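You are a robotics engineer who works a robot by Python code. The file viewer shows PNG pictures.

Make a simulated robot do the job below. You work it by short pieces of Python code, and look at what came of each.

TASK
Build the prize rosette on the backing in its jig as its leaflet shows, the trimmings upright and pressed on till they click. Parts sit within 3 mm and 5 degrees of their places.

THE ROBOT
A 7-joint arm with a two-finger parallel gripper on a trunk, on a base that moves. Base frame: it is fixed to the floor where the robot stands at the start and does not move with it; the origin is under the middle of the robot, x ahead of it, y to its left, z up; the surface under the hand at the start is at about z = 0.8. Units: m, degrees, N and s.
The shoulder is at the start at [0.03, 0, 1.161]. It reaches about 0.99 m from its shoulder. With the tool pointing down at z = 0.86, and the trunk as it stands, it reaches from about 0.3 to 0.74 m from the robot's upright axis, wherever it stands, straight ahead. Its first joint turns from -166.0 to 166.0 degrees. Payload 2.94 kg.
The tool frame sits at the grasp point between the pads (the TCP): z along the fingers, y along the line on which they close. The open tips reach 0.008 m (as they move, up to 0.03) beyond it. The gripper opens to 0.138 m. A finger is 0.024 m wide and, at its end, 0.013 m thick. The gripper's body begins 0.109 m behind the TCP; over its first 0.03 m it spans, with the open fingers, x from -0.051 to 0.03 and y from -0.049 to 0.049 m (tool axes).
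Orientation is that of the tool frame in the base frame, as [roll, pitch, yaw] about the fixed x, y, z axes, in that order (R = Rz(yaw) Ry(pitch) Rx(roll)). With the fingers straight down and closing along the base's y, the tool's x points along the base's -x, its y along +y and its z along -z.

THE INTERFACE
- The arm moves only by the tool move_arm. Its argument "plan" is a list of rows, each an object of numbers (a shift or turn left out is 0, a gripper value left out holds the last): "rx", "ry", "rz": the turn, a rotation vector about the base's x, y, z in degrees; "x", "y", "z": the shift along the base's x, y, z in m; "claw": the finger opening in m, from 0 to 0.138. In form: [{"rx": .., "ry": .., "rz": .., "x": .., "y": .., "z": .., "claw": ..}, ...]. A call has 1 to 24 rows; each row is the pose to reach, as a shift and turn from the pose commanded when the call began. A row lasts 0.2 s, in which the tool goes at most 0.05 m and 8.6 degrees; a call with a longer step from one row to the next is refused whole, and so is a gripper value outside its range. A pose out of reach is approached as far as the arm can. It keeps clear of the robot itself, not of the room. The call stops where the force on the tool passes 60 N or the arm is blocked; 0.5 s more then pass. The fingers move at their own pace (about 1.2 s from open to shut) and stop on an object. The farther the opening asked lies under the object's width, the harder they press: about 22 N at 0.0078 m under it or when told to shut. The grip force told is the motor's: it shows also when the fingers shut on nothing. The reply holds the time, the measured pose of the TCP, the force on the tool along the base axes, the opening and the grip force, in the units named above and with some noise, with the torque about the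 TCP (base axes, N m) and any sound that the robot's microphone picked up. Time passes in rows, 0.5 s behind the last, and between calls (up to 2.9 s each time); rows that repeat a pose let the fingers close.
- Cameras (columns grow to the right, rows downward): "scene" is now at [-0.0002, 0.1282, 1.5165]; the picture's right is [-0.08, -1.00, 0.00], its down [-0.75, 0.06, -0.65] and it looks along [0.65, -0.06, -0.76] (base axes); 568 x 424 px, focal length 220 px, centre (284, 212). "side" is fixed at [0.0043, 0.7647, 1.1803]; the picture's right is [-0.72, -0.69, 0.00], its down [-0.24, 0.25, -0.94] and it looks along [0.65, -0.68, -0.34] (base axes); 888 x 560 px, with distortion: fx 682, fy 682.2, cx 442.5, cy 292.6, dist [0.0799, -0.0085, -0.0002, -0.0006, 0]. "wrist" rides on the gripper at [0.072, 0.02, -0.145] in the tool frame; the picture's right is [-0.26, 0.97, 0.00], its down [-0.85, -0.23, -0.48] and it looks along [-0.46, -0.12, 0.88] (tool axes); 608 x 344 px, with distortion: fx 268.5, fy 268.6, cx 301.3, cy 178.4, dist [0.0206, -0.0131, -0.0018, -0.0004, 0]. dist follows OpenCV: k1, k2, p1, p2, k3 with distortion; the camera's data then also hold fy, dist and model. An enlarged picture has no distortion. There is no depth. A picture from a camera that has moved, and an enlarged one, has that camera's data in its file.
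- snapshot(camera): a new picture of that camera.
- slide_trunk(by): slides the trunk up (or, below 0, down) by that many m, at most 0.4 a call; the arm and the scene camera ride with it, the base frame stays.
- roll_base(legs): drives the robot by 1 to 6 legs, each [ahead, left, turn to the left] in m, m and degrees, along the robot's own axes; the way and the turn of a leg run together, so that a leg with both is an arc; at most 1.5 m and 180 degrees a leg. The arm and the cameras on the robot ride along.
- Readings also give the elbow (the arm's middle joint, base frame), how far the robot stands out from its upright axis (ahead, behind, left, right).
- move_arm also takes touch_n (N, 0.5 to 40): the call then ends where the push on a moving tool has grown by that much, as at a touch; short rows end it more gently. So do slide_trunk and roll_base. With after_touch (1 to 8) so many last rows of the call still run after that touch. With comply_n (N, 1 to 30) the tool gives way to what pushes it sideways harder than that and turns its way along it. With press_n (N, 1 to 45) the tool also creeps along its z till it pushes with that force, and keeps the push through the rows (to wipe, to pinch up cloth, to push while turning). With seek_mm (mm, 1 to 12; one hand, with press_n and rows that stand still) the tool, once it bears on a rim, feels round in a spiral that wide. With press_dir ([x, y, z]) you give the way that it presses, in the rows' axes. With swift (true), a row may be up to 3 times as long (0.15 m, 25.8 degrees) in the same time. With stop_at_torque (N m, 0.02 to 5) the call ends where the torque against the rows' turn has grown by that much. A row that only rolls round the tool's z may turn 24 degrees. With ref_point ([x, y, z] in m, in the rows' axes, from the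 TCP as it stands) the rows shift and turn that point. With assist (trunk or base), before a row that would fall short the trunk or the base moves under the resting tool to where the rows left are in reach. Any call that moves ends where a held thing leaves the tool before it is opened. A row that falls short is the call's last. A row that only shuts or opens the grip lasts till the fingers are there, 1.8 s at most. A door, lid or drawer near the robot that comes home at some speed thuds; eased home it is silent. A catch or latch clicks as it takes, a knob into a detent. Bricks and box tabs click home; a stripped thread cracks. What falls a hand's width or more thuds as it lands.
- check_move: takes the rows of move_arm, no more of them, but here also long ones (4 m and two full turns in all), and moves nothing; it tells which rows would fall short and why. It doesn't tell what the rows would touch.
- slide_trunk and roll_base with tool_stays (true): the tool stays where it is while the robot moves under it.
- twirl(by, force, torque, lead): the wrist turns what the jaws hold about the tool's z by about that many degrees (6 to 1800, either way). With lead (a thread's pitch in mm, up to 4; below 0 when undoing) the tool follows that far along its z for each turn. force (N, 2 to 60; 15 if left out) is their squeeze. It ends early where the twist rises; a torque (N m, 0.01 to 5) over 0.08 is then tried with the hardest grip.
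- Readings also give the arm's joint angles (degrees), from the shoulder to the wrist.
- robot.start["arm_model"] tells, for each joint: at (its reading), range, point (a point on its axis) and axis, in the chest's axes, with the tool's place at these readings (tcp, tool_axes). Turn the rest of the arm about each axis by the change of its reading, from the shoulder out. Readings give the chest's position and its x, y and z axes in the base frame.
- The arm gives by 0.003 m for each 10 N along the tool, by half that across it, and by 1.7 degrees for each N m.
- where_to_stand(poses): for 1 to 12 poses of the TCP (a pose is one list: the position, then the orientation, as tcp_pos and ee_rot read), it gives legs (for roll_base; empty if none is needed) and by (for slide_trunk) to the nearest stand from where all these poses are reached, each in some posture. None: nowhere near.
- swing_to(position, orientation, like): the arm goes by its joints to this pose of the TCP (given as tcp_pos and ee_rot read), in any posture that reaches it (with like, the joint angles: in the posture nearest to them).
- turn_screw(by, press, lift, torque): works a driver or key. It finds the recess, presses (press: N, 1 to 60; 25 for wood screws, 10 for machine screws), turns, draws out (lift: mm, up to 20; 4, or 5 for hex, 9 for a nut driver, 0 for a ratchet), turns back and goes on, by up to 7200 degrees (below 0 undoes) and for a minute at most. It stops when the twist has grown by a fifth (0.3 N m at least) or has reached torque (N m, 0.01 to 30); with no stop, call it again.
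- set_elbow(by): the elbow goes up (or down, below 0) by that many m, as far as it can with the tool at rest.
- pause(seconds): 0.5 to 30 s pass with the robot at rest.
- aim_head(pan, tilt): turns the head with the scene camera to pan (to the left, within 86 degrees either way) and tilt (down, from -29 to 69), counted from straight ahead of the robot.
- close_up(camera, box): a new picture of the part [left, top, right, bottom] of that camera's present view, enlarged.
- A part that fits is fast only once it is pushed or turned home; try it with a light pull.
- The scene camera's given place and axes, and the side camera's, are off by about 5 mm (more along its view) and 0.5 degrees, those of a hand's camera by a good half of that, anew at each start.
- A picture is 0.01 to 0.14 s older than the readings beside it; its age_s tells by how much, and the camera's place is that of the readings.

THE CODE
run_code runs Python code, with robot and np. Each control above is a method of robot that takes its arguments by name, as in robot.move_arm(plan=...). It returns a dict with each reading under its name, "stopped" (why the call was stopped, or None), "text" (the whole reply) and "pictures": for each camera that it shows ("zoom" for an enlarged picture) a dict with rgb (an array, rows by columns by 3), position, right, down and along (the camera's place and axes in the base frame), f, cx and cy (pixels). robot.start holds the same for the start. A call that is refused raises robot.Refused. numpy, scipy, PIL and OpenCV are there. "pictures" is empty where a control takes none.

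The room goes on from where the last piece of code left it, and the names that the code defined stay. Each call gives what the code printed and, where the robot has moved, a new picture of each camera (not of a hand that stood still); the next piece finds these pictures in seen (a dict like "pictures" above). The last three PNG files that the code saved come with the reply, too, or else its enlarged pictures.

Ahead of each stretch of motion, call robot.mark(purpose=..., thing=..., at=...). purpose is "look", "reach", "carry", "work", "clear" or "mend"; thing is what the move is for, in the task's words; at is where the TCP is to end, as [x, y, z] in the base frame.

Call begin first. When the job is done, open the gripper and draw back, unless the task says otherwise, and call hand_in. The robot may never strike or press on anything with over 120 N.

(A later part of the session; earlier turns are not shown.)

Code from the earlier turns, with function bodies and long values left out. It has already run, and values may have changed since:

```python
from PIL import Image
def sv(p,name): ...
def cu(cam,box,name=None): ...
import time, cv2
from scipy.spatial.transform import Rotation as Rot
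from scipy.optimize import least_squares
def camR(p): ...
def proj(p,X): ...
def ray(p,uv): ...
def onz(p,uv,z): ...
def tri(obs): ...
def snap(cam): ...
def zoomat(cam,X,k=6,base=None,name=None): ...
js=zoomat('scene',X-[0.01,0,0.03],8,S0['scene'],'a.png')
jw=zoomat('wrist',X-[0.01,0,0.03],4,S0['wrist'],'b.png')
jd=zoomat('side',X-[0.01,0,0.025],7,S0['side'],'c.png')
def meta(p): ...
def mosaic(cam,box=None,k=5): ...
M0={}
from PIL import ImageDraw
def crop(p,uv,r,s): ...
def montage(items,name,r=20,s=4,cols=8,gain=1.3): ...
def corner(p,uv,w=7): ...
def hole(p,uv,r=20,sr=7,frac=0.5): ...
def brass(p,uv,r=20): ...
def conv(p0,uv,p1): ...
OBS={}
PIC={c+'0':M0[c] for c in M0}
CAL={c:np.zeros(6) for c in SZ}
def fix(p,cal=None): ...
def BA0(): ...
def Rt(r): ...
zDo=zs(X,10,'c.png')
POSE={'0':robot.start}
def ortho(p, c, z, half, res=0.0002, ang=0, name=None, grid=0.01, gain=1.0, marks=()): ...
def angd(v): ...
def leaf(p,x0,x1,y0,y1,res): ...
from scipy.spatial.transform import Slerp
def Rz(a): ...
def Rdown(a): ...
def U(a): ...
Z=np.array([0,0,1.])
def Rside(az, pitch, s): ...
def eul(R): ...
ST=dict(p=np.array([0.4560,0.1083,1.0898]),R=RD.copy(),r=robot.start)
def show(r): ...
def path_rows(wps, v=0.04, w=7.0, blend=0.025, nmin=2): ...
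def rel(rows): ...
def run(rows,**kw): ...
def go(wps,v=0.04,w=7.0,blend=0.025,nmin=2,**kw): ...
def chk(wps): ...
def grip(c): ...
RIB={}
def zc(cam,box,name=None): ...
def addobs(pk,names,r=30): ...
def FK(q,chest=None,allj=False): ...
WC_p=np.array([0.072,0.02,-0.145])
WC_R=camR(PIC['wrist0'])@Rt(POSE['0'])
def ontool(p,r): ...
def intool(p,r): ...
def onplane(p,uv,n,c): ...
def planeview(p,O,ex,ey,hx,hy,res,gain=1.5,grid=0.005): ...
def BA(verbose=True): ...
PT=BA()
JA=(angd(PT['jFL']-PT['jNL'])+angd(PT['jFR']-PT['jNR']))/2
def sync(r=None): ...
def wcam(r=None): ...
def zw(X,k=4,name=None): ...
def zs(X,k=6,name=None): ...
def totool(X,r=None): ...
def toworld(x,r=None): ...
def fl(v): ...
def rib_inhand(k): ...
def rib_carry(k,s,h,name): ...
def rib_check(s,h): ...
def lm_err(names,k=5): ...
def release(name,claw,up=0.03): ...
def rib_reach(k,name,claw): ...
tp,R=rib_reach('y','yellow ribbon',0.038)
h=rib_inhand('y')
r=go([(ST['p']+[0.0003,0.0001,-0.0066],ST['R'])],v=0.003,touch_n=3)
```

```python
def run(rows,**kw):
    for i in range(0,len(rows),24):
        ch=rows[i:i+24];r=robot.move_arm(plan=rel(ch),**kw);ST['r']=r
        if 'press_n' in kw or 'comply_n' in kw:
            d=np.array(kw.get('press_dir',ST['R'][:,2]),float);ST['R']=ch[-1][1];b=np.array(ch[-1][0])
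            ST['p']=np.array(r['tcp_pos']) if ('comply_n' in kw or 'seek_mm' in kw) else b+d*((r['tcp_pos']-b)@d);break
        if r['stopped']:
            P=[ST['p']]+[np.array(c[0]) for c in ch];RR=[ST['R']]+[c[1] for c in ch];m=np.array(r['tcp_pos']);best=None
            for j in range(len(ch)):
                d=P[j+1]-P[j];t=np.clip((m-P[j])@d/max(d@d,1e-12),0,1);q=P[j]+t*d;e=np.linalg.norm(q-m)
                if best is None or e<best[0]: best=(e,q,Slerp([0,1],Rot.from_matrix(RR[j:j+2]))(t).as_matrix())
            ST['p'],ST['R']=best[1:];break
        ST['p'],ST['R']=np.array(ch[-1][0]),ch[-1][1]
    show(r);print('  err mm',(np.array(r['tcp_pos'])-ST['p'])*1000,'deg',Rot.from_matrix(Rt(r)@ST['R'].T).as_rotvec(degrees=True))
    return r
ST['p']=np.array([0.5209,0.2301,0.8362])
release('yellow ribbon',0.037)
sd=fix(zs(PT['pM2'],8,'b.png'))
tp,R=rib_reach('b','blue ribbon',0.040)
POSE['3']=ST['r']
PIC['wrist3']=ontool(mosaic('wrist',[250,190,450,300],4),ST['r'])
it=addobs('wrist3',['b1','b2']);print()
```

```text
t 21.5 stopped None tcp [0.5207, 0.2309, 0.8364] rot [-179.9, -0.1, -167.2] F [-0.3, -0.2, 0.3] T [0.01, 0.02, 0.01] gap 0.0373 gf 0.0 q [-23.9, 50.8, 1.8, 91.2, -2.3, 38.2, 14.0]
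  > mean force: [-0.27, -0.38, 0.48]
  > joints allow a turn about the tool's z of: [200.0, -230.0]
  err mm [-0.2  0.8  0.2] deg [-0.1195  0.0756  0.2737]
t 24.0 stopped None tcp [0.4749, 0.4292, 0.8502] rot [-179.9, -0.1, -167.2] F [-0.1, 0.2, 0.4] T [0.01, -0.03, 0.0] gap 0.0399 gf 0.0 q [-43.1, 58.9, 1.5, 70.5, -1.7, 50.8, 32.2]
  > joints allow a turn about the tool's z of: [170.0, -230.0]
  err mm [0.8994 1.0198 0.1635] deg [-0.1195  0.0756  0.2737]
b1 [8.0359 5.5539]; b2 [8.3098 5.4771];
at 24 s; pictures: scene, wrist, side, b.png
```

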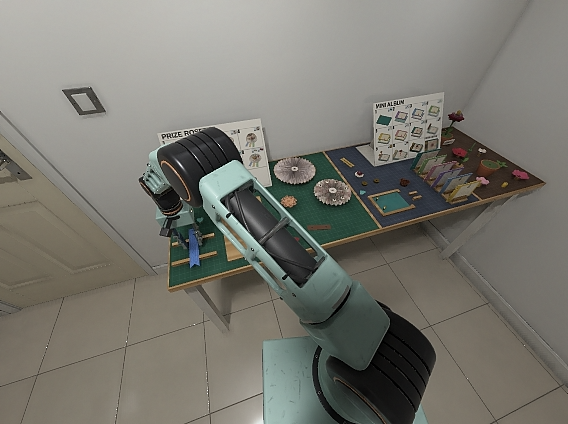

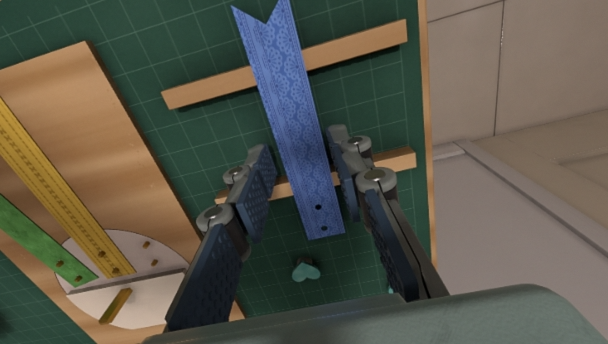

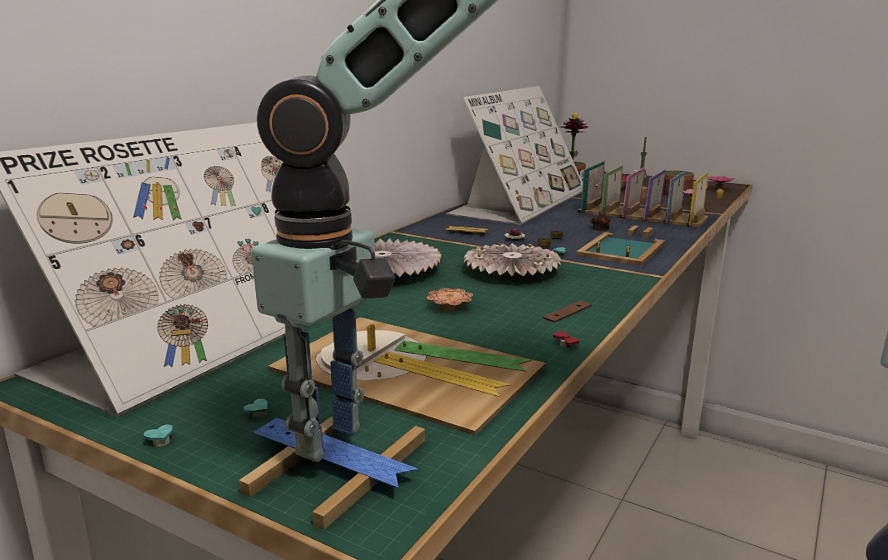

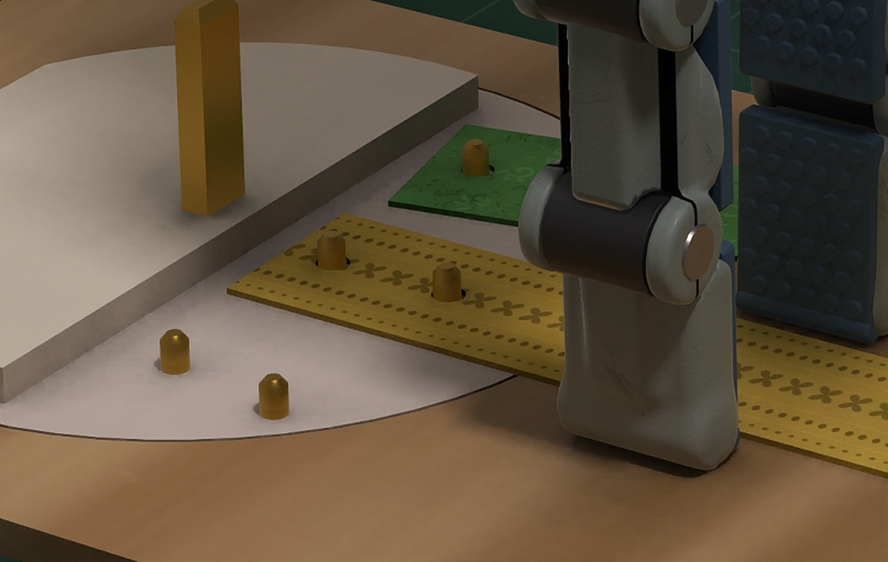

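```python
def pose_from_cam(g):
    R=camR(g);u,_,v=np.linalg.svd(R);R=u@v;u,_,v=np.linalg.svd(WC_R);Rt_=R.T@(u@v)
    return {'tcp_pos':np.array(g['position'])-Rt_@WC_p,'ee_rot':eul(Rt_)}
READ=dict(POSE)
for s in '0123':
    q=pose_from_cam(PIC['wrist'+s]['given']);print(s,(q['tcp_pos']-READ[s]['tcp_pos'])*1000,Rot.from_matrix(Rt(q)@Rt(READ[s]).T).as_rotvec(degrees=True))
CALB={k:v.copy() for k,v in CAL.items()};PTB=PT
print('reading model');_=BA()
for s in '0123':
    POSE[s]=pose_from_cam(PIC['wrist'+s]['given']);PIC['wrist'+s]=ontool(PIC['wrist'+s],POSE[s])
print('camera model');PTC=BA()
for k in ['D1','D2','pM1','jFL','g1','s1']:print(k,PTC[k],PTB[k])
for k,s in [('cLl','0'),('cRl','0'),('cLl1','1'),('cRl1','1')]: print(k,totool(PTC[k],POSE[s]))
```

```text
0 [-0.2471 -1.453   0.661 ] [ 0. -0.  0.]
1 [0.9192 0.4156 0.5908] [-0.0002 -0.0125 -0.2689]
2 [ 0.7044 -0.6187 -0.1556] [-0.1564 -0.0455  0.0114]
3 [ 0.0512 -0.3955  1.2623] [ 0.023  -0.0416 -0.0765]
reading model
scene [-0.531   2.8002  1.1147] [-0.4072  0.063  -0.2391]
side [ 0.3232 -2.4159 -0.218 ] [0.2624 0.021  0.0951]
wrist [0.9059 2.0752 3.8636] [-0.2329  0.2291 -0.0789]
rms 0.5489233953074036 3.4356001197569666
{'side0': {}, 'scene0': {}, 'wrist0': {}, 'sidef': {}, 'wrist1': {}, 'side1': {}, 'wrist2': {}, 'wrist3': {}}
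camera model
scene [ 0.096   2.6409 -1.4746] [-0.4088  0.0034 -0.3814]
side [-1.2301 -3.1868 -2.0353] [ 0.281  -0.1178  0.0093]
wrist [0.8383 2.0899 3.4676] [-0.2394  0.1944 -0.1406]
rms 0.4794477043745625 2.9439185289234024
{'side0': {}, 'scene0': {}, 'wrist0': {}, 'sidef': {}, 'wrist1': {}, 'side1': {}, 'wrist2': {}, 'wrist3': {}}
D1 [ 0.8784 -0.0006  0.8303] [0.8773 0.0015 0.8303]
D2 [ 0.7065 -0.1533  0.8301] [ 0.7065 -0.1511  0.8305]
pM1 [0.5953 0.2456 0.808 ] [0.5944 0.2461 0.8079]
jFL [0.6863 0.36   0.8054] [0.6843 0.3604 0.8054]
g1 [0.5426 0.4928 0.8144] [0.5412 0.4923 0.8139]
s1 [ 0.5266 -0.0303  0.8025] [ 0.5267 -0.029   0.803 ]
cLl [ 0.0128  0.0831 -0.0292]
cRl [ 0.0132 -0.083  -0.0288]
cLl1 [ 0.0131  0.0328 -0.0078]
cRl1 [ 0.013  -0.0322 -0.0076]
at 24 s; pictures: none, as the robot has not moved
```

```python
for k in CAL: CAL[k]=CALB[k].copy()
PT=PTB
for s in '0123':
    POSE[s]=READ[s];PIC['wrist'+s]=ontool(PIC['wrist'+s],POSE[s])
def locate(obs,r=None,sideobs=()):
    # obs: (wrist picture, uv, world point); sideobs: (fixed picture, uv, tool point) -> best tool pose
    r=r or ST['r'];t0=np.array(r['tcp_pos']);R0=Rt(r)
    mk=lambda d:{'tcp_pos':t0+d[:3],'ee_rot':eul(Rot.from_rotvec(d[3:]).as_matrix()@R0)}
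    def f(d):
        q=mk(d);e=list(d/np.array([.0008]*3+[.002]*3))
        for p,uv,X in obs:
            w=fix(ontool(p,q));e+=list((proj(w,X)[0]-uv)/np.hypot(.4,.00012*w['f']/np.linalg.norm(X-w['position'])))
        for p,uv,x in sideobs: e+=list((proj(p,toworld(x,q))[0]-uv)/1.0)
        return e
    s=least_squares(f,np.zeros(6),x_scale=.001);print('locate: shift mm',s.x[:3]*1000,'deg',np.degrees(s.x[3:]),'maxres',np.abs(s.fun).max().round(2));return mk(s.x)
def lm(names,k=5):
    o=[]
    for n in names:
        p=zw(PT[n],k);uv=proj(fix(p),PT[n])[0];o.append((p,brass(p,uv,40) if n[0] in 'pq' else hole(p,uv,40),PT[n]))
    return o
for s in '23':
    POSE[s]=locate([(PIC[b],uv,PT[a]) for (a,b),uv in OBS.items() if b=='wrist'+s],READ[s]);PIC['wrist'+s]=ontool(PIC['wrist'+s],POSE[s])
print(POSE['3']['tcp_pos']-ST['p'])
r=go([(tp+Z*0.0003,R)],v=0.006,touch_n=4)
assert not r['stopped']
r=grip(0.026)
assert 0.029<r['finger_gap']<0.034
def sync(r=None): pass
h=rib_inhand('b');rib_carry('b','L',h,'blue ribbon');w,sd=rib_check('L',h)
```

```text
locate: shift mm [-0.3599 -0.6802 -0.6681] deg [-0.0912 -0.0015  0.1259] maxres 1.1
locate: shift mm [-0.8333 -1.537  -0.7495] deg [-0.0239  0.0298 -0.0288] maxres 1.92
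[ 0.0001 -0.0005 -0.0006]
t 25.1 stopped None tcp [0.4737, 0.4291, 0.839] rot [-179.9, -0.1, -167.2] F [-0.7, -0.8, -0.1] T [-0.02, 0.02, -0.02] gap 0.0399 gf 0.0 q [-43.1, 60.0, 1.5, 70.3, -1.7, 49.9, 32.2]
  > joints allow a turn about the tool's z of: [170.0, -230.0]
  err mm [-0.3006  0.9198 -1.3365] deg [-0.1195  0.0756  0.2737]
t 26.2 stopped None tcp [0.4737, 0.4291, 0.8391] rot [-179.9, -0.1, -167.2] F [0.9, -0.6, 0.3] T [-0.04, -0.01, -0.01] gap 0.0321 gf 12.9 q [-43.1, 60.0, 1.5, 70.3, -1.7, 49.9, 32.2]
  > mean force: [0.0, 0.08, -0.03]
  > joints allow a turn about the tool's z of: [170.0, -230.0]
  err mm [-0.3006  0.9198 -1.2365] deg [-0.1195  0.0756  0.2737]
holes in tool [[-74.181   -0.365   25.0347]
 [-52.1231  -0.2814  25.0732]]
t 28.6 stopped None tcp [0.511, 0.2861, 0.8406] rot [-179.9, -0.1, -178.4] F [-0.6, -0.3, -0.2] T [0.01, 0.0, 0.05] gap 0.0321 gf 12.9 q [-31.2, 52.1, -0.7, 86.9, 0.7, 41.1, 28.5]
  > joints allow a turn about the tool's z of: [180.0, -240.0]
  err mm [-0.4221  1.7262 -1.3232] deg [-0.1026  0.0973  0.1237]
pred holes - pegs mm [[-0.4713  1.8011  7.4823]
 [-0.464   1.8338  7.4687]]
at 29 s; pictures: scene, wrist, side, a.png, b.png, c.png
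```

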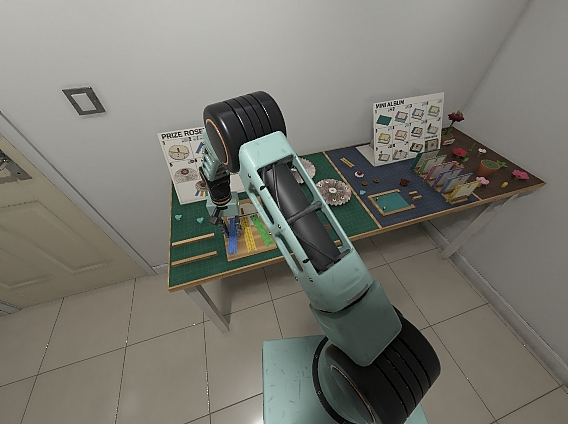

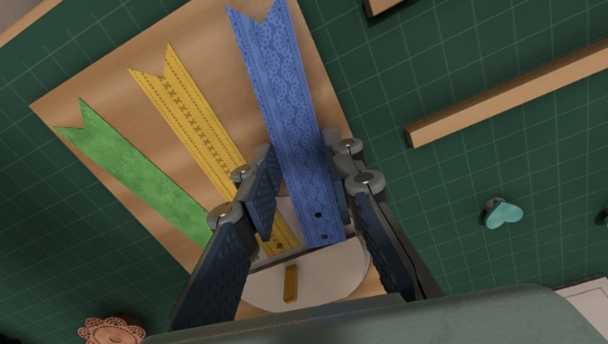

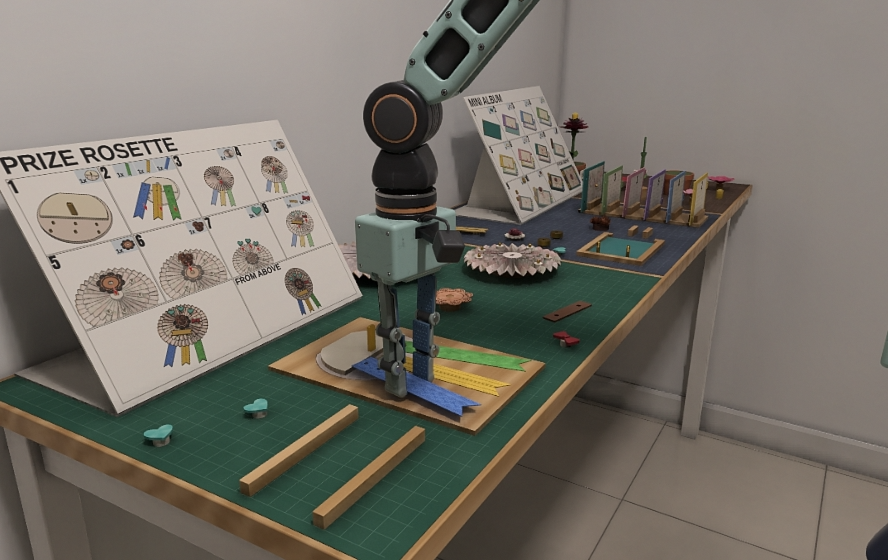

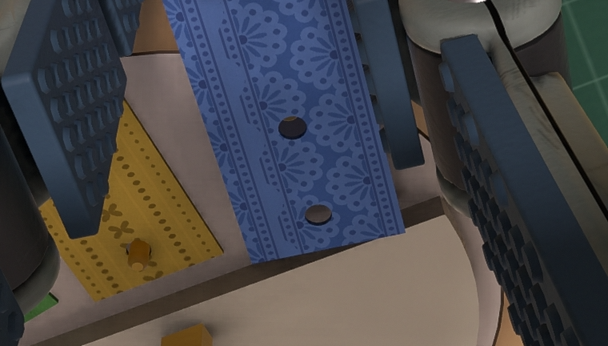

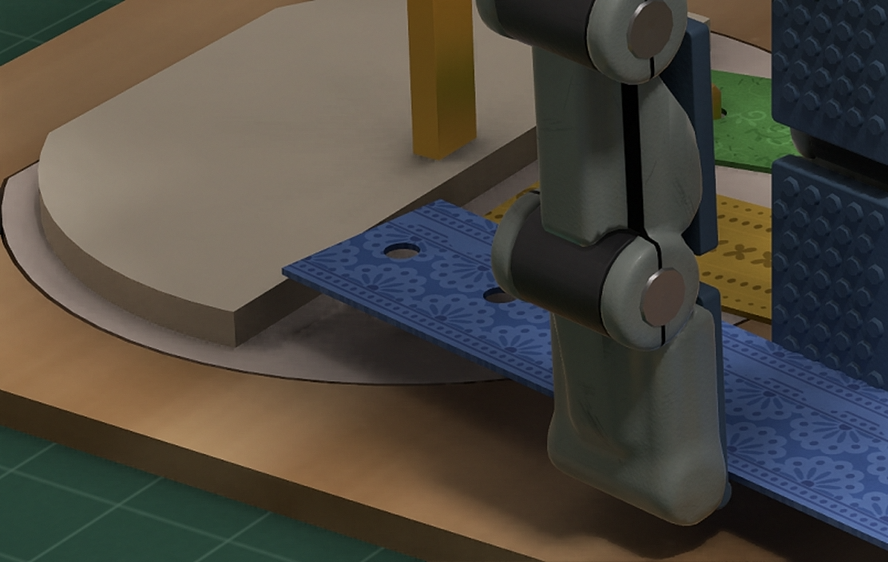

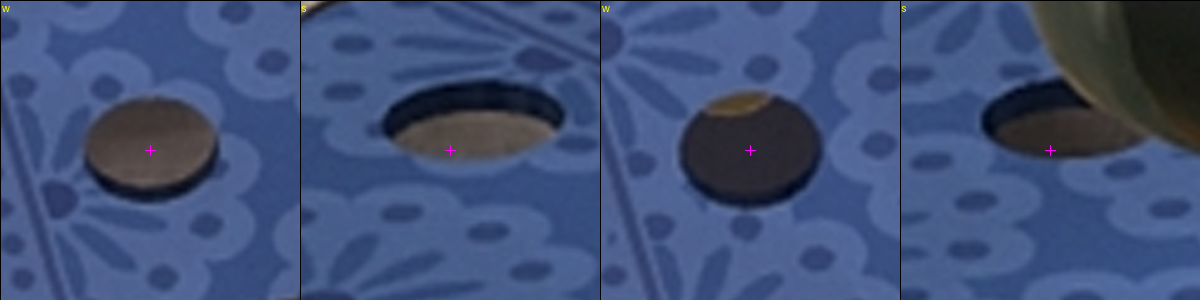

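```python
jw=ontool(jw,POSE['0'])
PT['kL'],e=tri([(fix(jd),(184,440)),(fix(js),(167,239))]);print(PT['kL'],e)
PT['kR'],e=tri([(fix(jd),(599,184)),(fix(js),(409,183)),(fix(jw),(168,251.5))]);print(PT['kR'],e)
POST,e=tri([(fix(jd),(362,118)),(fix(js),(278.5,154.5)),(fix(jw),(346,242.5))]);print('post top',POST,e)
def zat(p,uv,xy):
    d=ray(p,uv)[0];o=p['position'];t=((np.array(xy[:2])-o[:2])@d[:2])/(d[:2]@d[:2]);return (o+t*d)[2]
zt=zat(fix(jd),(471,323),PT['pM1']);print('peg top',zt)
PT['tM1']=np.r_[PT['pM1'][:2],zt]
wp=zw(toworld(h).mean(0),4);wq=zw(POST,4)
montage([(k,p,proj(fix(p),X)[0]) for k,p,X in [('tM1',wp,PT['tM1']),('kL',wp,PT['kL']),('post',wq,POST),('kL',jd,PT['kL']),('kL',js,PT['kL']),('post',jd,POST),('post',js,POST),('post',jw,POST)]],'a.png',r=30,s=5,cols=4)
```

```text
[0.5945 0.3117 0.8119] [0.17756689947709162, 0.17756689947708168]
[0.6225 0.1875 0.8115] [0.1032602367560031, 0.48866622806551646, 0.42831468838572584]
post top [0.617  0.2509 0.8465] [0.2782726208406273, 0.4396397908021356, 0.638570157387106]
peg top 0.8113692426150213
at 29 s; pictures: a.png
```

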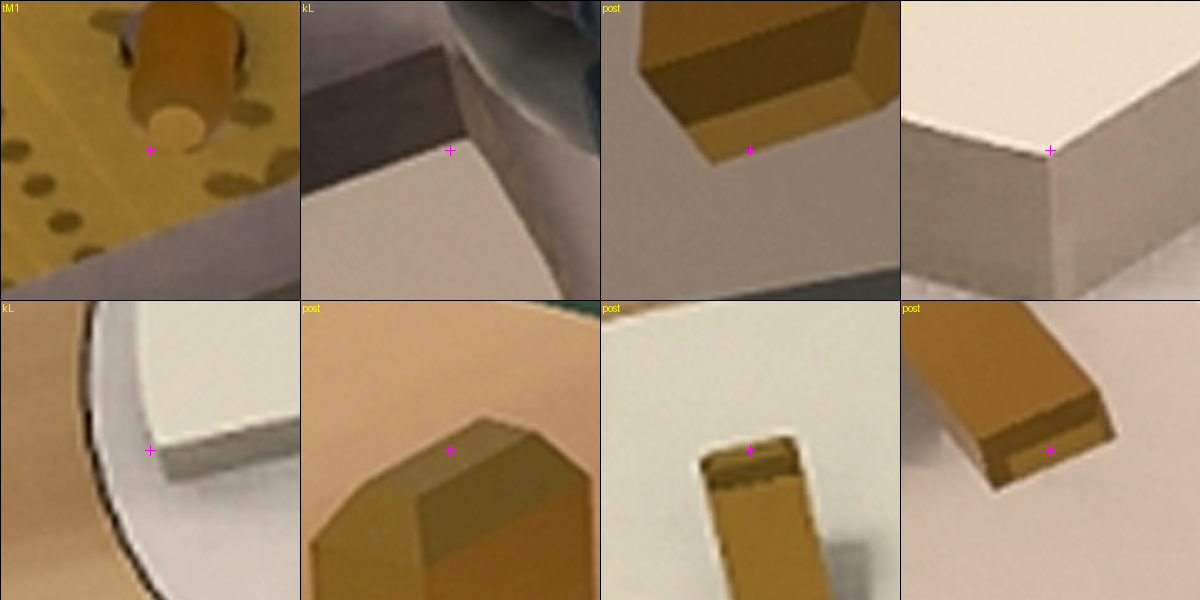

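```python
def pp(p,X,d=(0,0)): return proj(fix(p),X)[0]+d
ob=[(wp,pp(wp,PT['tM1'],(5.3,-4.8))),(wp,pp(wp,PT['kL'],(3.6,-2.8))),(wq,pp(wq,POST,(6.3,-6.2)))]
POST,e=tri([(fix(jd),pp(jd,POST,(.4,1.4))),(fix(js),pp(js,POST,(0,.8))),(fix(jw),pp(jw,POST,(2,0)))]);print(POST,e,(POST-PT['pM1'])@U(JA),(POST-PT['pM1'])@U(JA+90))
PT['kL'],e=tri([(fix(jd),pp(jd,PT['kL'],(0,1.3))),(fix(js),pp(js,PT['kL'],(1.4,-.5)))]);print(PT['kL'],e)
q=locate([o+(X,) for o,X in zip(ob,[PT['tM1'],PT['kL'],POST])])
Hw=toworld(h)
X,e=tri([(fix(ontool(wp,q)),pp(wp,Hw[0])),(sd,proj(sd,Hw[0])[0]+(4.8,-6.3))]);print((X-PT['pL1'])*1000,e)
print((toworld(h,q)-[PT['pL1'],PT['pL2']])*1000,q)
```

```text
[0.6168 0.2512 0.8464] [0.1800025828991451, 0.3731599605352729, 0.5426063182131017] 0.0230108942710456 0.0001507599144095811
[0.5952 0.3112 0.8112] [0.052119024533516564, 0.05211902453375366]
locate: shift mm [ 0.6124 -1.3101  0.3257] deg [-0.0929 -0.0036  0.0335] maxres 1.64
[-0.0194  0.492   7.9442] [0.03975582329059084, 0.03975582329065324]
[[0.1418 0.4935 7.8099]
 [0.1494 0.5133 7.7958]] {'tcp_pos': array([0.5116, 0.2848, 0.8409]), 'ee_rot': [np.float64(-179.80705606792264), np.float64(-0.09906728097623775), np.float64(-178.3666869448133)]}
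at 29 s; pictures: none, as the robot has not moved
```

```python
r=go([(ST['p']+[0,-0.0005,-0.002],ST['R']),(ST['p']+[0,-0.0005,-0.0053],ST['R'])],v=0.003,blend=0.001,touch_n=3)
sd=fix(zs(toworld(h).mean(0),8,'b.png'));zw(toworld(h).mean(0),4,'a.png');
```

```text
t 29.8 stopped None tcp [0.5109, 0.2855, 0.8361] rot [-179.9, 0.0, -178.4] F [-0.1, -0.1, -0.6] T [0.02, 0.0, 0.02] gap 0.0321 gf 12.8 q [-31.1, 52.6, -0.7, 87.0, 0.7, 40.5, 28.5]
  > joints allow a turn about the tool's z of: [180.0, -240.0]
  err mm [-0.5221  1.6262 -0.5232] deg [-0.1    -0.0027  0.1236]
at 30 s; pictures: scene, wrist, side, b.png, a.png
```

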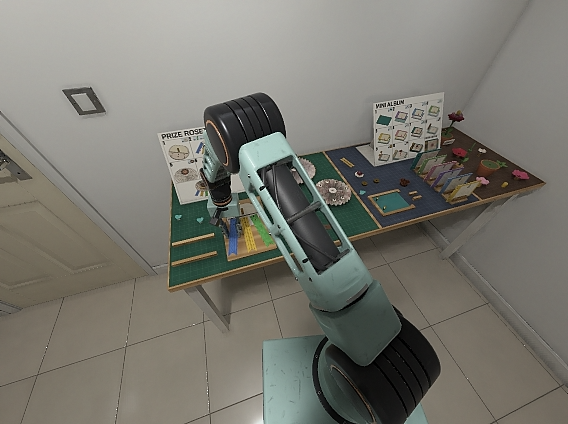

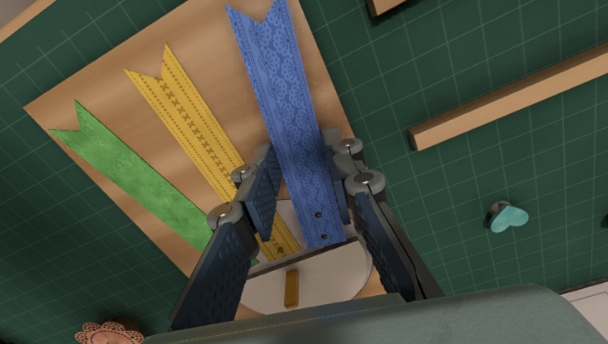

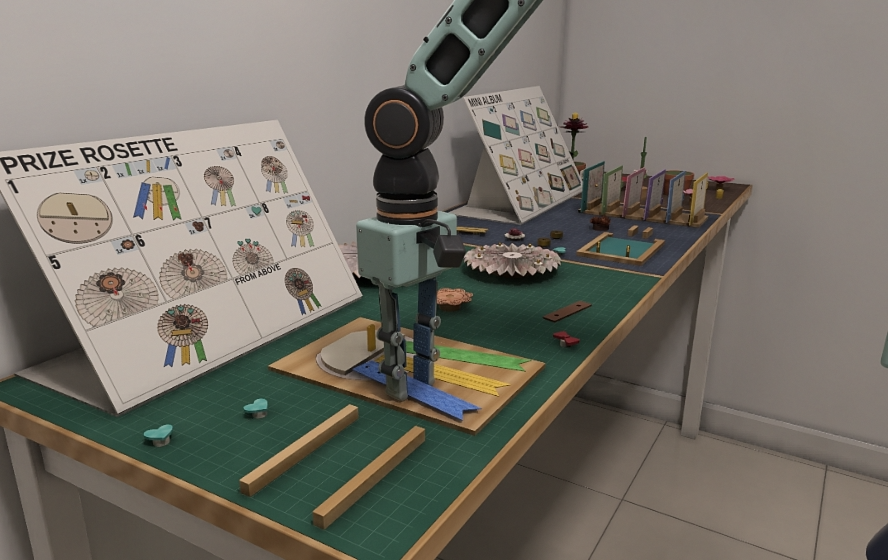

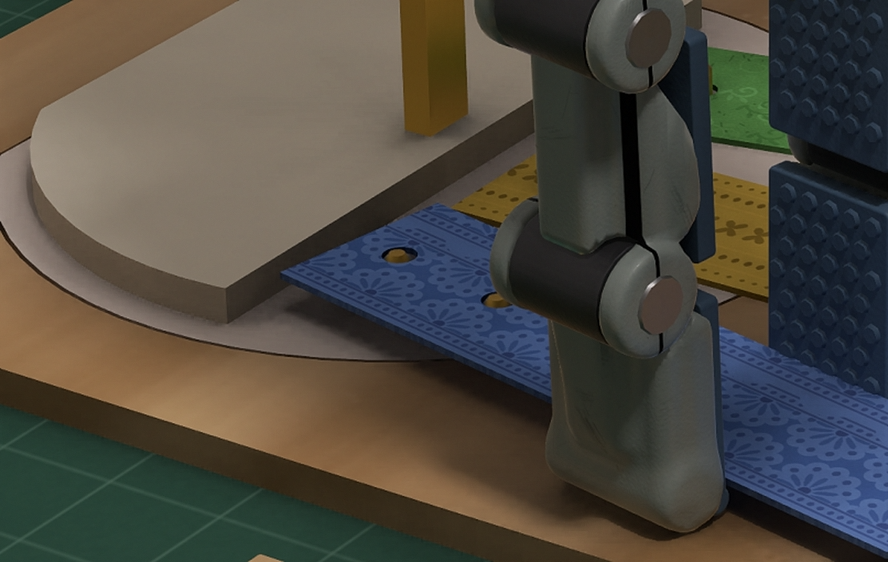

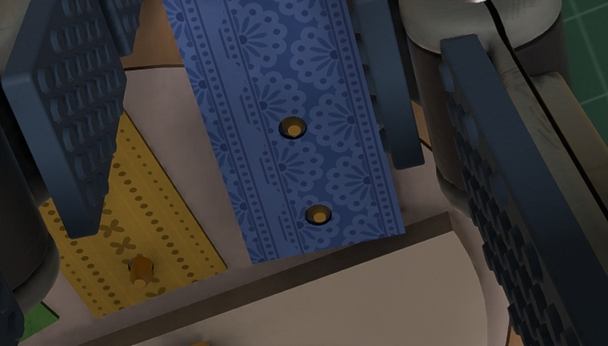

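```python
r=go([(ST['p']+[0,0,-0.0008],ST['R'])],v=0.003,nmin=1)
release('blue ribbon',0.037)
sd=fix(zs(PT['pL2'],8,'b.png'))
W0=fix(PIC['wrist0']);Mc=fix(M0['scene']);Ms=fix(M0['side'])
a,_=ortho(W0,PT['D1'],PT['D1'][2],0.12,0.0003,JA,'t1.png',0.01,1.3);a,_=ortho(Mc,PT['D1'],PT['D1'][2],0.12,0.0003,JA,'t2.png',0.01,1.3)
def hcat(names,out):
    import os
    Image.fromarray(np.hstack([np.array(Image.open(n)) for n in names])).save(out)
    for n in names: os.remove(n)
hcat(['t1.png','t2.png'],'a.png')
a,_=ortho(W0,PT['D2'],PT['D2'][2],0.1,0.00025,JA,'t1.png',0.01,1.3);a,_=ortho(fix(PIC['scene1']),PT['D2'],PT['D2'][2],0.1,0.00025,JA,'t2.png',0.01,1.3)
hcat(['t1.png','t2.png'],'c.png')
```

```text
t 30.4 stopped None tcp [0.5109, 0.2856, 0.836] rot [-179.9, 0.0, -178.4] F [-0.3, -0.7, 2.1] T [0.03, -0.03, 0.0] gap 0.0321 gf 12.8 q [-31.1, 52.7, -0.7, 86.9, 0.7, 40.5, 28.5]
  > joints allow a turn about the tool's z of: [180.0, -240.0]
  err mm [-0.5221  1.7262  0.1768] deg [-0.1    -0.0027  0.1236]
t 31.0 stopped None tcp [0.5108, 0.2858, 0.8361] rot [-180.0, 0.0, -178.4] F [0.5, 0.9, 2.5] T [0.01, -0.03, 0.01] gap 0.0369 gf 0.0 q [-31.0, 52.6, -0.6, 87.0, 0.7, 40.4, 28.4]
  > mean force: [-0.25, -0.12, 2.3]
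  > joints allow a turn about the tool's z of: [180.0, -240.0]
  err mm [-0.6221  1.9262  0.2768] deg [-0.     -0.      0.1236]
at 31 s; pictures: scene, wrist, side, b.png, a.png, c.png
```

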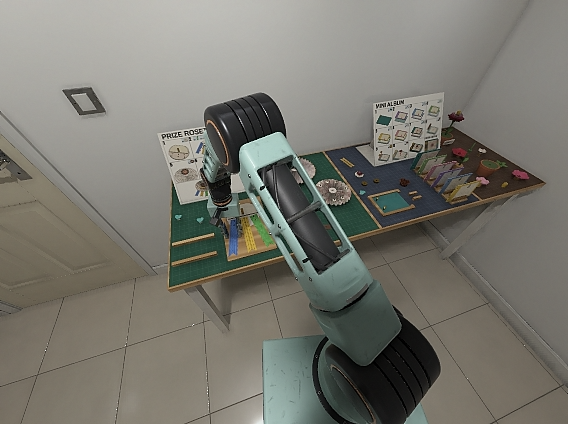

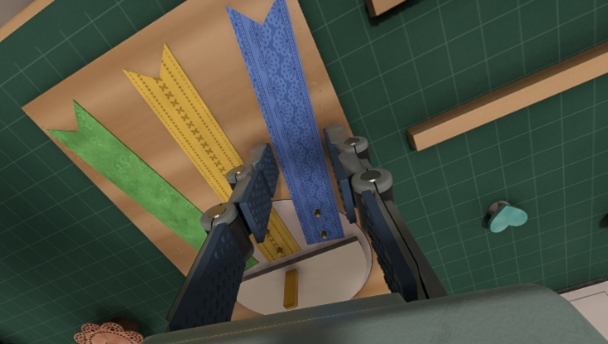

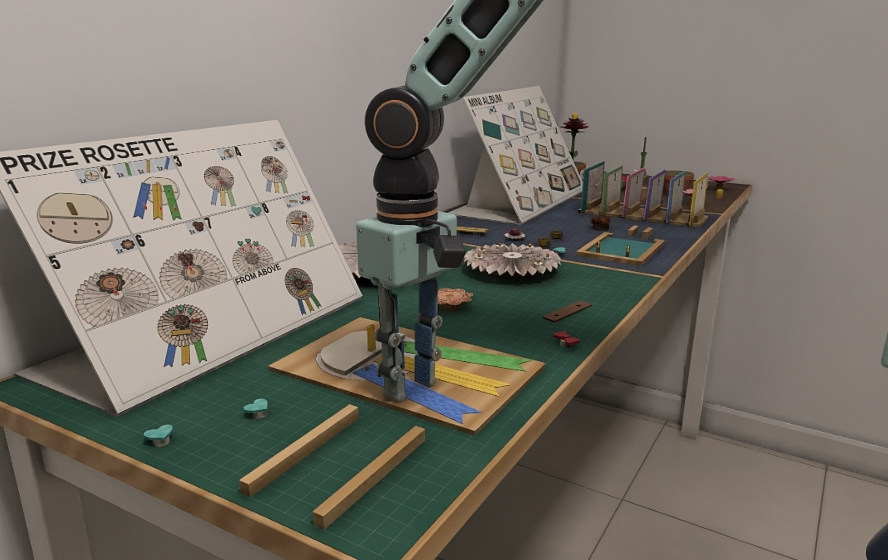

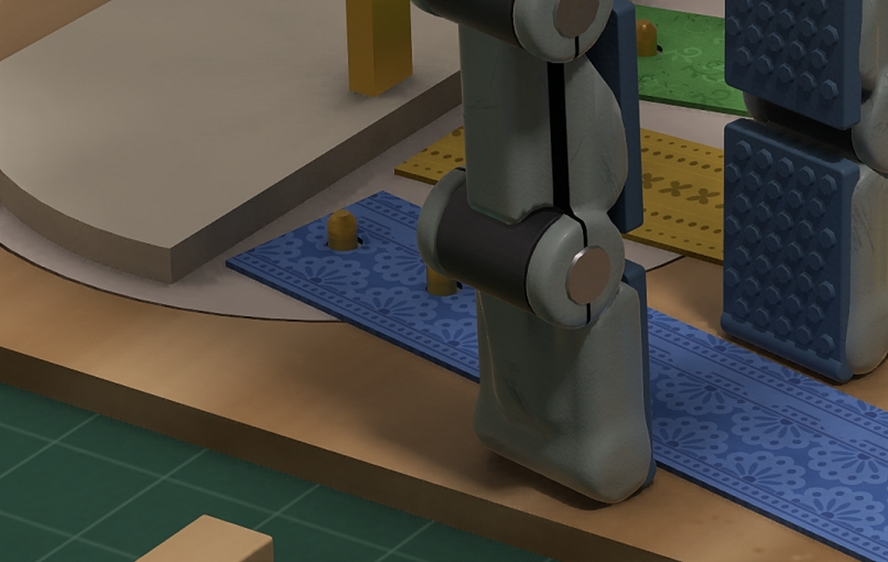

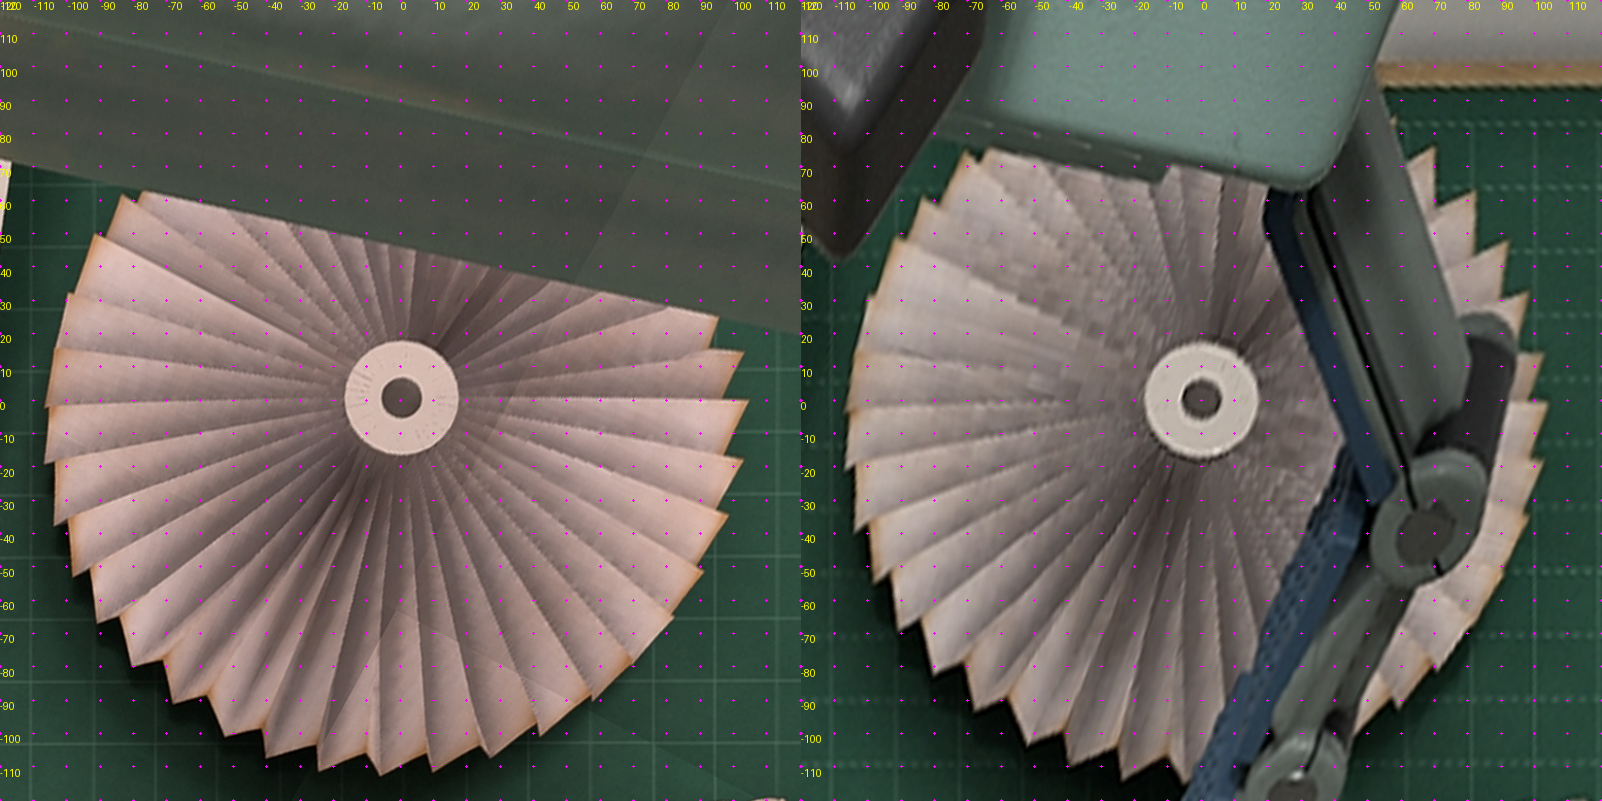

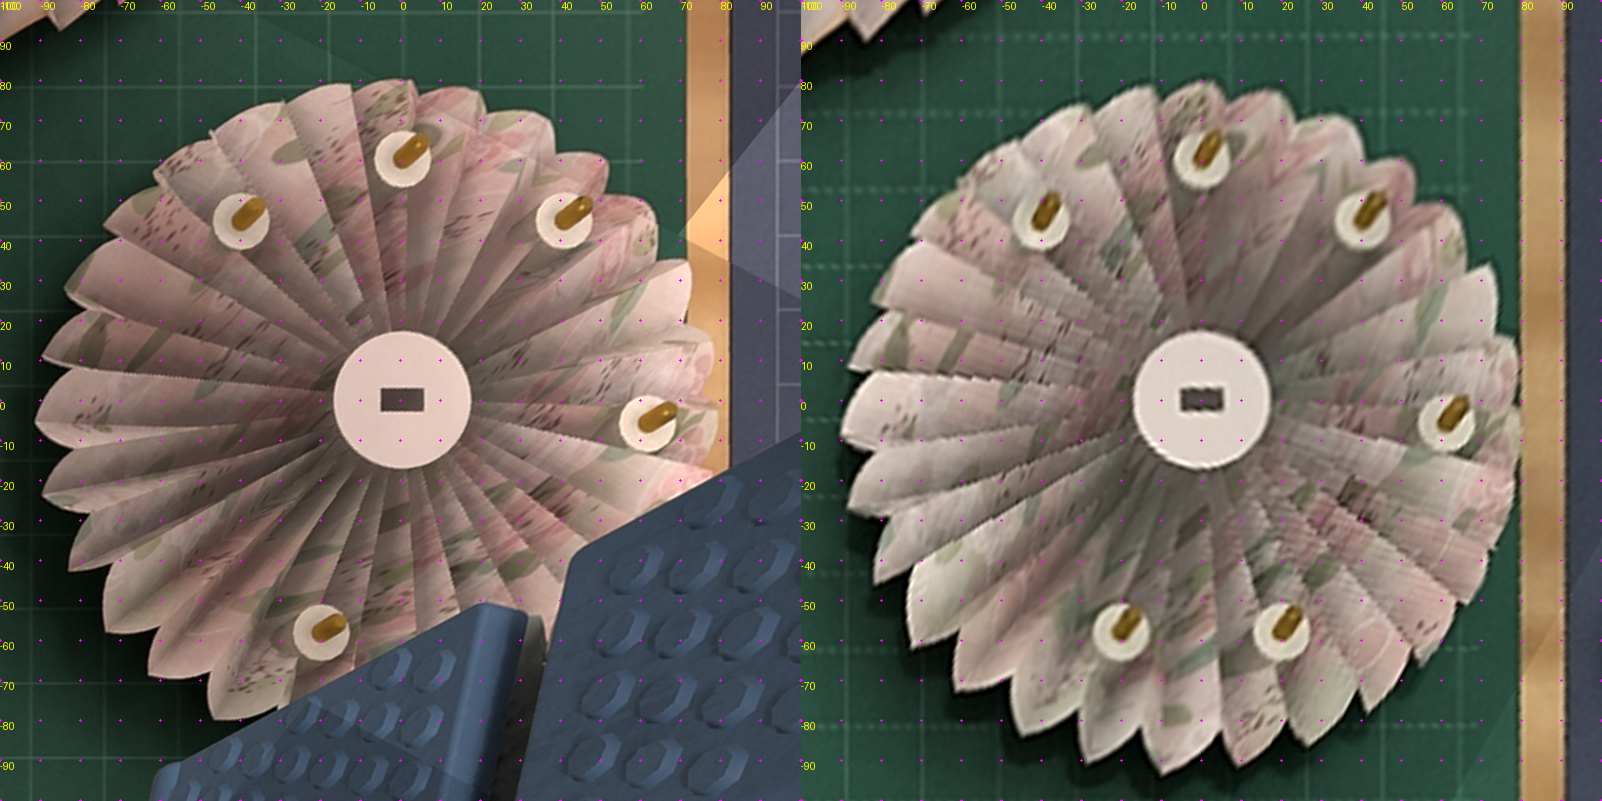

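```python
def boxpts(lo,hi,st=0.003):
    g=[np.linspace(a,b,max(2,int((b-a)/st)+1)) for a,b in zip(lo,hi)];P=np.stack(np.meshgrid(*g),-1).reshape(-1,3)
    return P[(np.isclose(P,lo)|np.isclose(P,hi)).any(1)]
def sph(c,r,n=600):
    i=np.arange(n)+.5;ph=np.arccos(1-2*i/n);th=np.pi*(1+5**.5)*i;return np.array(c)+r*np.c_[np.cos(th)*np.sin(ph),np.sin(th)*np.sin(ph),np.cos(ph)]
def handpts(g,e=0.0297):
    H={};a=np.linspace(0,2*np.pi,36)
    f=[boxpts((-.012,g/2,e-.033),(.012,g/2+.013,e),.002)];k=[]
    for y,z,r in [(.014,e-.037,.009),(.015,e-.077,.0095)]:
        k+=[np.c_[np.full(36,x),g/2+y+r*np.cos(a),z+r*np.sin(a)] for x in np.linspace(-.0135,.0135,7)]
    m=lambda L:np.vstack([np.vstack(L),np.vstack(L)*[1,-1,1]])
    H['tip']=m(f);H['knuckle']=m(k);H['body']=boxpts((-.051,-.049,-.172),(.03,.049,-.109));H['cam']=sph((.078,.022,-.157),.026)
    H['wrist']=np.vstack([sph((0,0,-.272),.058)]+[np.c_[.038*np.cos(a),.038*np.sin(a),np.full(36,z)] for z in np.linspace(-.24,-.172,8)])
    return H
def dcyl(P,c,r,z0,z1):
    a=np.hypot(P[:,0]-c[0],P[:,1]-c[1])-r;b=np.maximum(z0-P[:,2],P[:,2]-z1);return np.where((a<0)&(b<0),np.maximum(a,b),np.hypot(np.maximum(a,0),np.maximum(b,0)))
def dbox(P,lo,hi):
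    Q=np.c_[P@U(JA),P@U(JA+90),P[:,2]];d=np.maximum(np.array(lo)-Q,Q-np.array(hi));return np.where((d<0).all(1),d.max(1),np.linalg.norm(np.maximum(d,0),axis=1))
DOI,e=tri([(Mc,(838,551)),(W0,(744*3073/1500,516*1740/850)),(fix(zDo),(437.5,300.5))]);print('doily',DOI,e)
edge=onz(Mc,[(700,919),(1100,807)],0.80)@U(JA);print('table edge u',edge,'post u',POST@U(JA))
OB={'table':lambda P:dbox(P,(edge.mean(),-2,.76),(1.1,.45,.8005)),'jig':lambda P:dbox(P,(PT['jNL']@U(JA),PT['jNR']@U(JA+90),.8),(PT['jFL']@U(JA),PT['jFL']@U(JA+90),.8068)),
 'doily':lambda P:dcyl(P,DOI,.037,.8,.8222),'D2':lambda P:np.minimum(dcyl(P,PT['D2'],.085,.82,.8305),dcyl(P,PT['D2'],.064,.82,.837)),'post':lambda P:np.minimum(dcyl(P,POST,.006,.8,.8465),dcyl(P,POST,.066,.8,.8115)),'bow':lambda P:dcyl(P,(0.46,0.045),.022,.8,.816)}
def clear(p,R,g,lim=0.02):
    o={}
    for k,P in handpts(g).items():
        W=P@R.T+p
        for n,f in OB.items():
            d=f(W).min()
            if d<lim:o[k+'/'+n]=round(d*1000,1)
    return {k:float(v) for k,v in o.items()}
def rimpose(C,rad,az,th,s,Lo,t=0.010,e=0.0297,raz=None):
    R=Rside(az,th,s);up=R[:,1]*s;z=R[:,2];B=np.array(C)-U(az if raz is None else raz)*rad-Z*t
    gf=(t+Lo*np.sin(np.radians(th)))/np.cos(np.radians(th))
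    return B+z*(Lo-e)+up*gf/2,R,gf
for s in (1,-1):
  for th in (16,19,22):
    for az in (2,4,6,8,10,12,-36,-40):
        p,R,gf=rimpose(PT['D1'],.105,az,th,s,.016);c=clear(p,R,gf+.004,.012)
        if min(c.values())>-0.5: print(s,th,az,round(gf,4),c)
pic=zs(ST['p']+Z*0.13,1.8);I=Image.fromarray(pic['rgb']);d=ImageDraw.Draw(I)
for k,P in handpts(0.037).items():
    hull=cv2.convexHull(proj(fix(pic),toworld(P)).astype(np.float32))[:,0];d.polygon([tuple(x) for x in hull],outline=(255,0,0))
I.resize((1332,843),Image.BICUBIC).save('a.png')
```

```text
doily [0.6668 0.0518 0.8188] [0.5316456260021072, 0.15592976485673318, 0.4618503269087201]
table edge u [0.4156 0.4155] post u 0.6565968617924576
1 16 2 0.015 {'tip/table': 1.0, 'knuckle/table': 1.2, 'body/doily': -0.4}
1 16 4 0.015 {'tip/table': 1.0, 'knuckle/table': 1.2, 'body/doily': 6.2}
1 16 6 0.015 {'tip/table': 1.0, 'knuckle/table': 1.2, 'body/D2': 8.8}
1 16 8 0.015 {'tip/table': 1.0, 'knuckle/table': 1.2, 'body/D2': 1.1}
1 16 -36 0.015 {'tip/table': 1.0, 'knuckle/table': 1.2, 'body/jig': 11.5, 'body/doily': 8.3}
1 16 -40 0.015 {'tip/table': 1.0, 'knuckle/table': 1.2, 'body/jig': 8.4, 'wrist/post': 6.8}
1 19 2 0.0161 {'tip/table': 0.4, 'knuckle/table': 2.5, 'body/doily': 0.7}
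1 19 4 0.0161 {'tip/table': 0.4, 'knuckle/table': 2.5, 'body/doily': 7.4}
1 19 6 0.0161 {'tip/table': 0.4, 'knuckle/table': 2.5, 'body/D2': 9.5}
1 19 8 0.0161 {'tip/table': 0.4, 'knuckle/table': 2.5, 'body/D2': 1.7}
1 19 -36 0.0161 {'tip/table': 0.4, 'knuckle/table': 2.5, 'body/doily': 9.6}
1 19 -40 0.0161 {'tip/table': 0.4, 'knuckle/table': 2.5}
1 22 2 0.0172 {'tip/table': -0.1, 'knuckle/table': 3.8, 'body/doily': 6.6}
1 22 4 0.0172 {'tip/table': -0.1, 'knuckle/table': 3.8, 'body/doily': 9.9}
1 22 6 0.0172 {'tip/table': -0.1, 'knuckle/table': 3.8, 'body/D2': 10.4}
1 22 8 0.0172 {'tip/table': -0.1, 'knuckle/table': 3.8, 'body/D2': 2.6}
1 22 -36 0.0172 {'tip/table': -0.1, 'knuckle/table': 3.8, 'body/doily': 11.8}
1 22 -40 0.0172 {'tip/table': -0.1, 'knuckle/table': 3.8}
-1 16 8 0.015 {'tip/table': 1.0, 'knuckle/table': 1.2, 'body/doily': 4.5, 'cam/D2': 0.6}
-1 16 -36 0.015 {'tip/table': 1.0, 'knuckle/table': 1.2, 'body/jig': 7.4}
-1 16 -40 0.015 {'tip/table': 1.0, 'knuckle/table': 1.2, 'body/jig': 7.4, 'wrist/post': 6.7}
-1 19 6 0.0161 {'tip/table': 0.4, 'knuckle/table': 2.5, 'body/doily': -0.2, 'cam/D2': 10.5}
-1 19 8 0.0161 {'tip/table': 0.4, 'knuckle/table': 2.5, 'body/doily': 5.9, 'cam/D2': 7.8}
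-1 19 10 0.0161 {'tip/table': 0.4, 'knuckle/table': 2.5, 'cam/D2': 6.3}
-1 19 12 0.0161 {'tip/table': 0.4, 'knuckle/table': 2.5, 'body/D2': 4.9, 'cam/D2': 4.7}
-1 19 -36 0.0161 {'tip/table': 0.4, 'knuckle/table': 2.5}
-1 19 -40 0.0161 {'tip/table': 0.4, 'knuckle/table': 2.5}
-1 22 2 0.0172 {'tip/table': -0.1, 'knuckle/table': 3.8, 'body/doily': 6.6}
-1 22 4 0.0172 {'tip/table': -0.1, 'knuckle/table': 3.8, 'body/doily': 6.6}
-1 22 6 0.0172 {'tip/table': -0.1, 'knuckle/table': 3.8, 'body/doily': 6.6}
-1 22 8 0.0172 {'tip/table': -0.1, 'knuckle/table': 3.8, 'body/doily': 8.9}
-1 22 10 0.0172 {'tip/table': -0.1, 'knuckle/table': 3.8}
-1 22 12 0.0172 {'tip/table': -0.1, 'knuckle/table': 3.8, 'body/D2': 5.5, 'cam/D2': 11.8}
-1 22 -36 0.0172 {'tip/table': -0.1, 'knuckle/table': 3.8}
-1 22 -40 0.0172 {'tip/table': -0.1, 'knuckle/table': 3.8}
at 31 s; pictures: a.png
```

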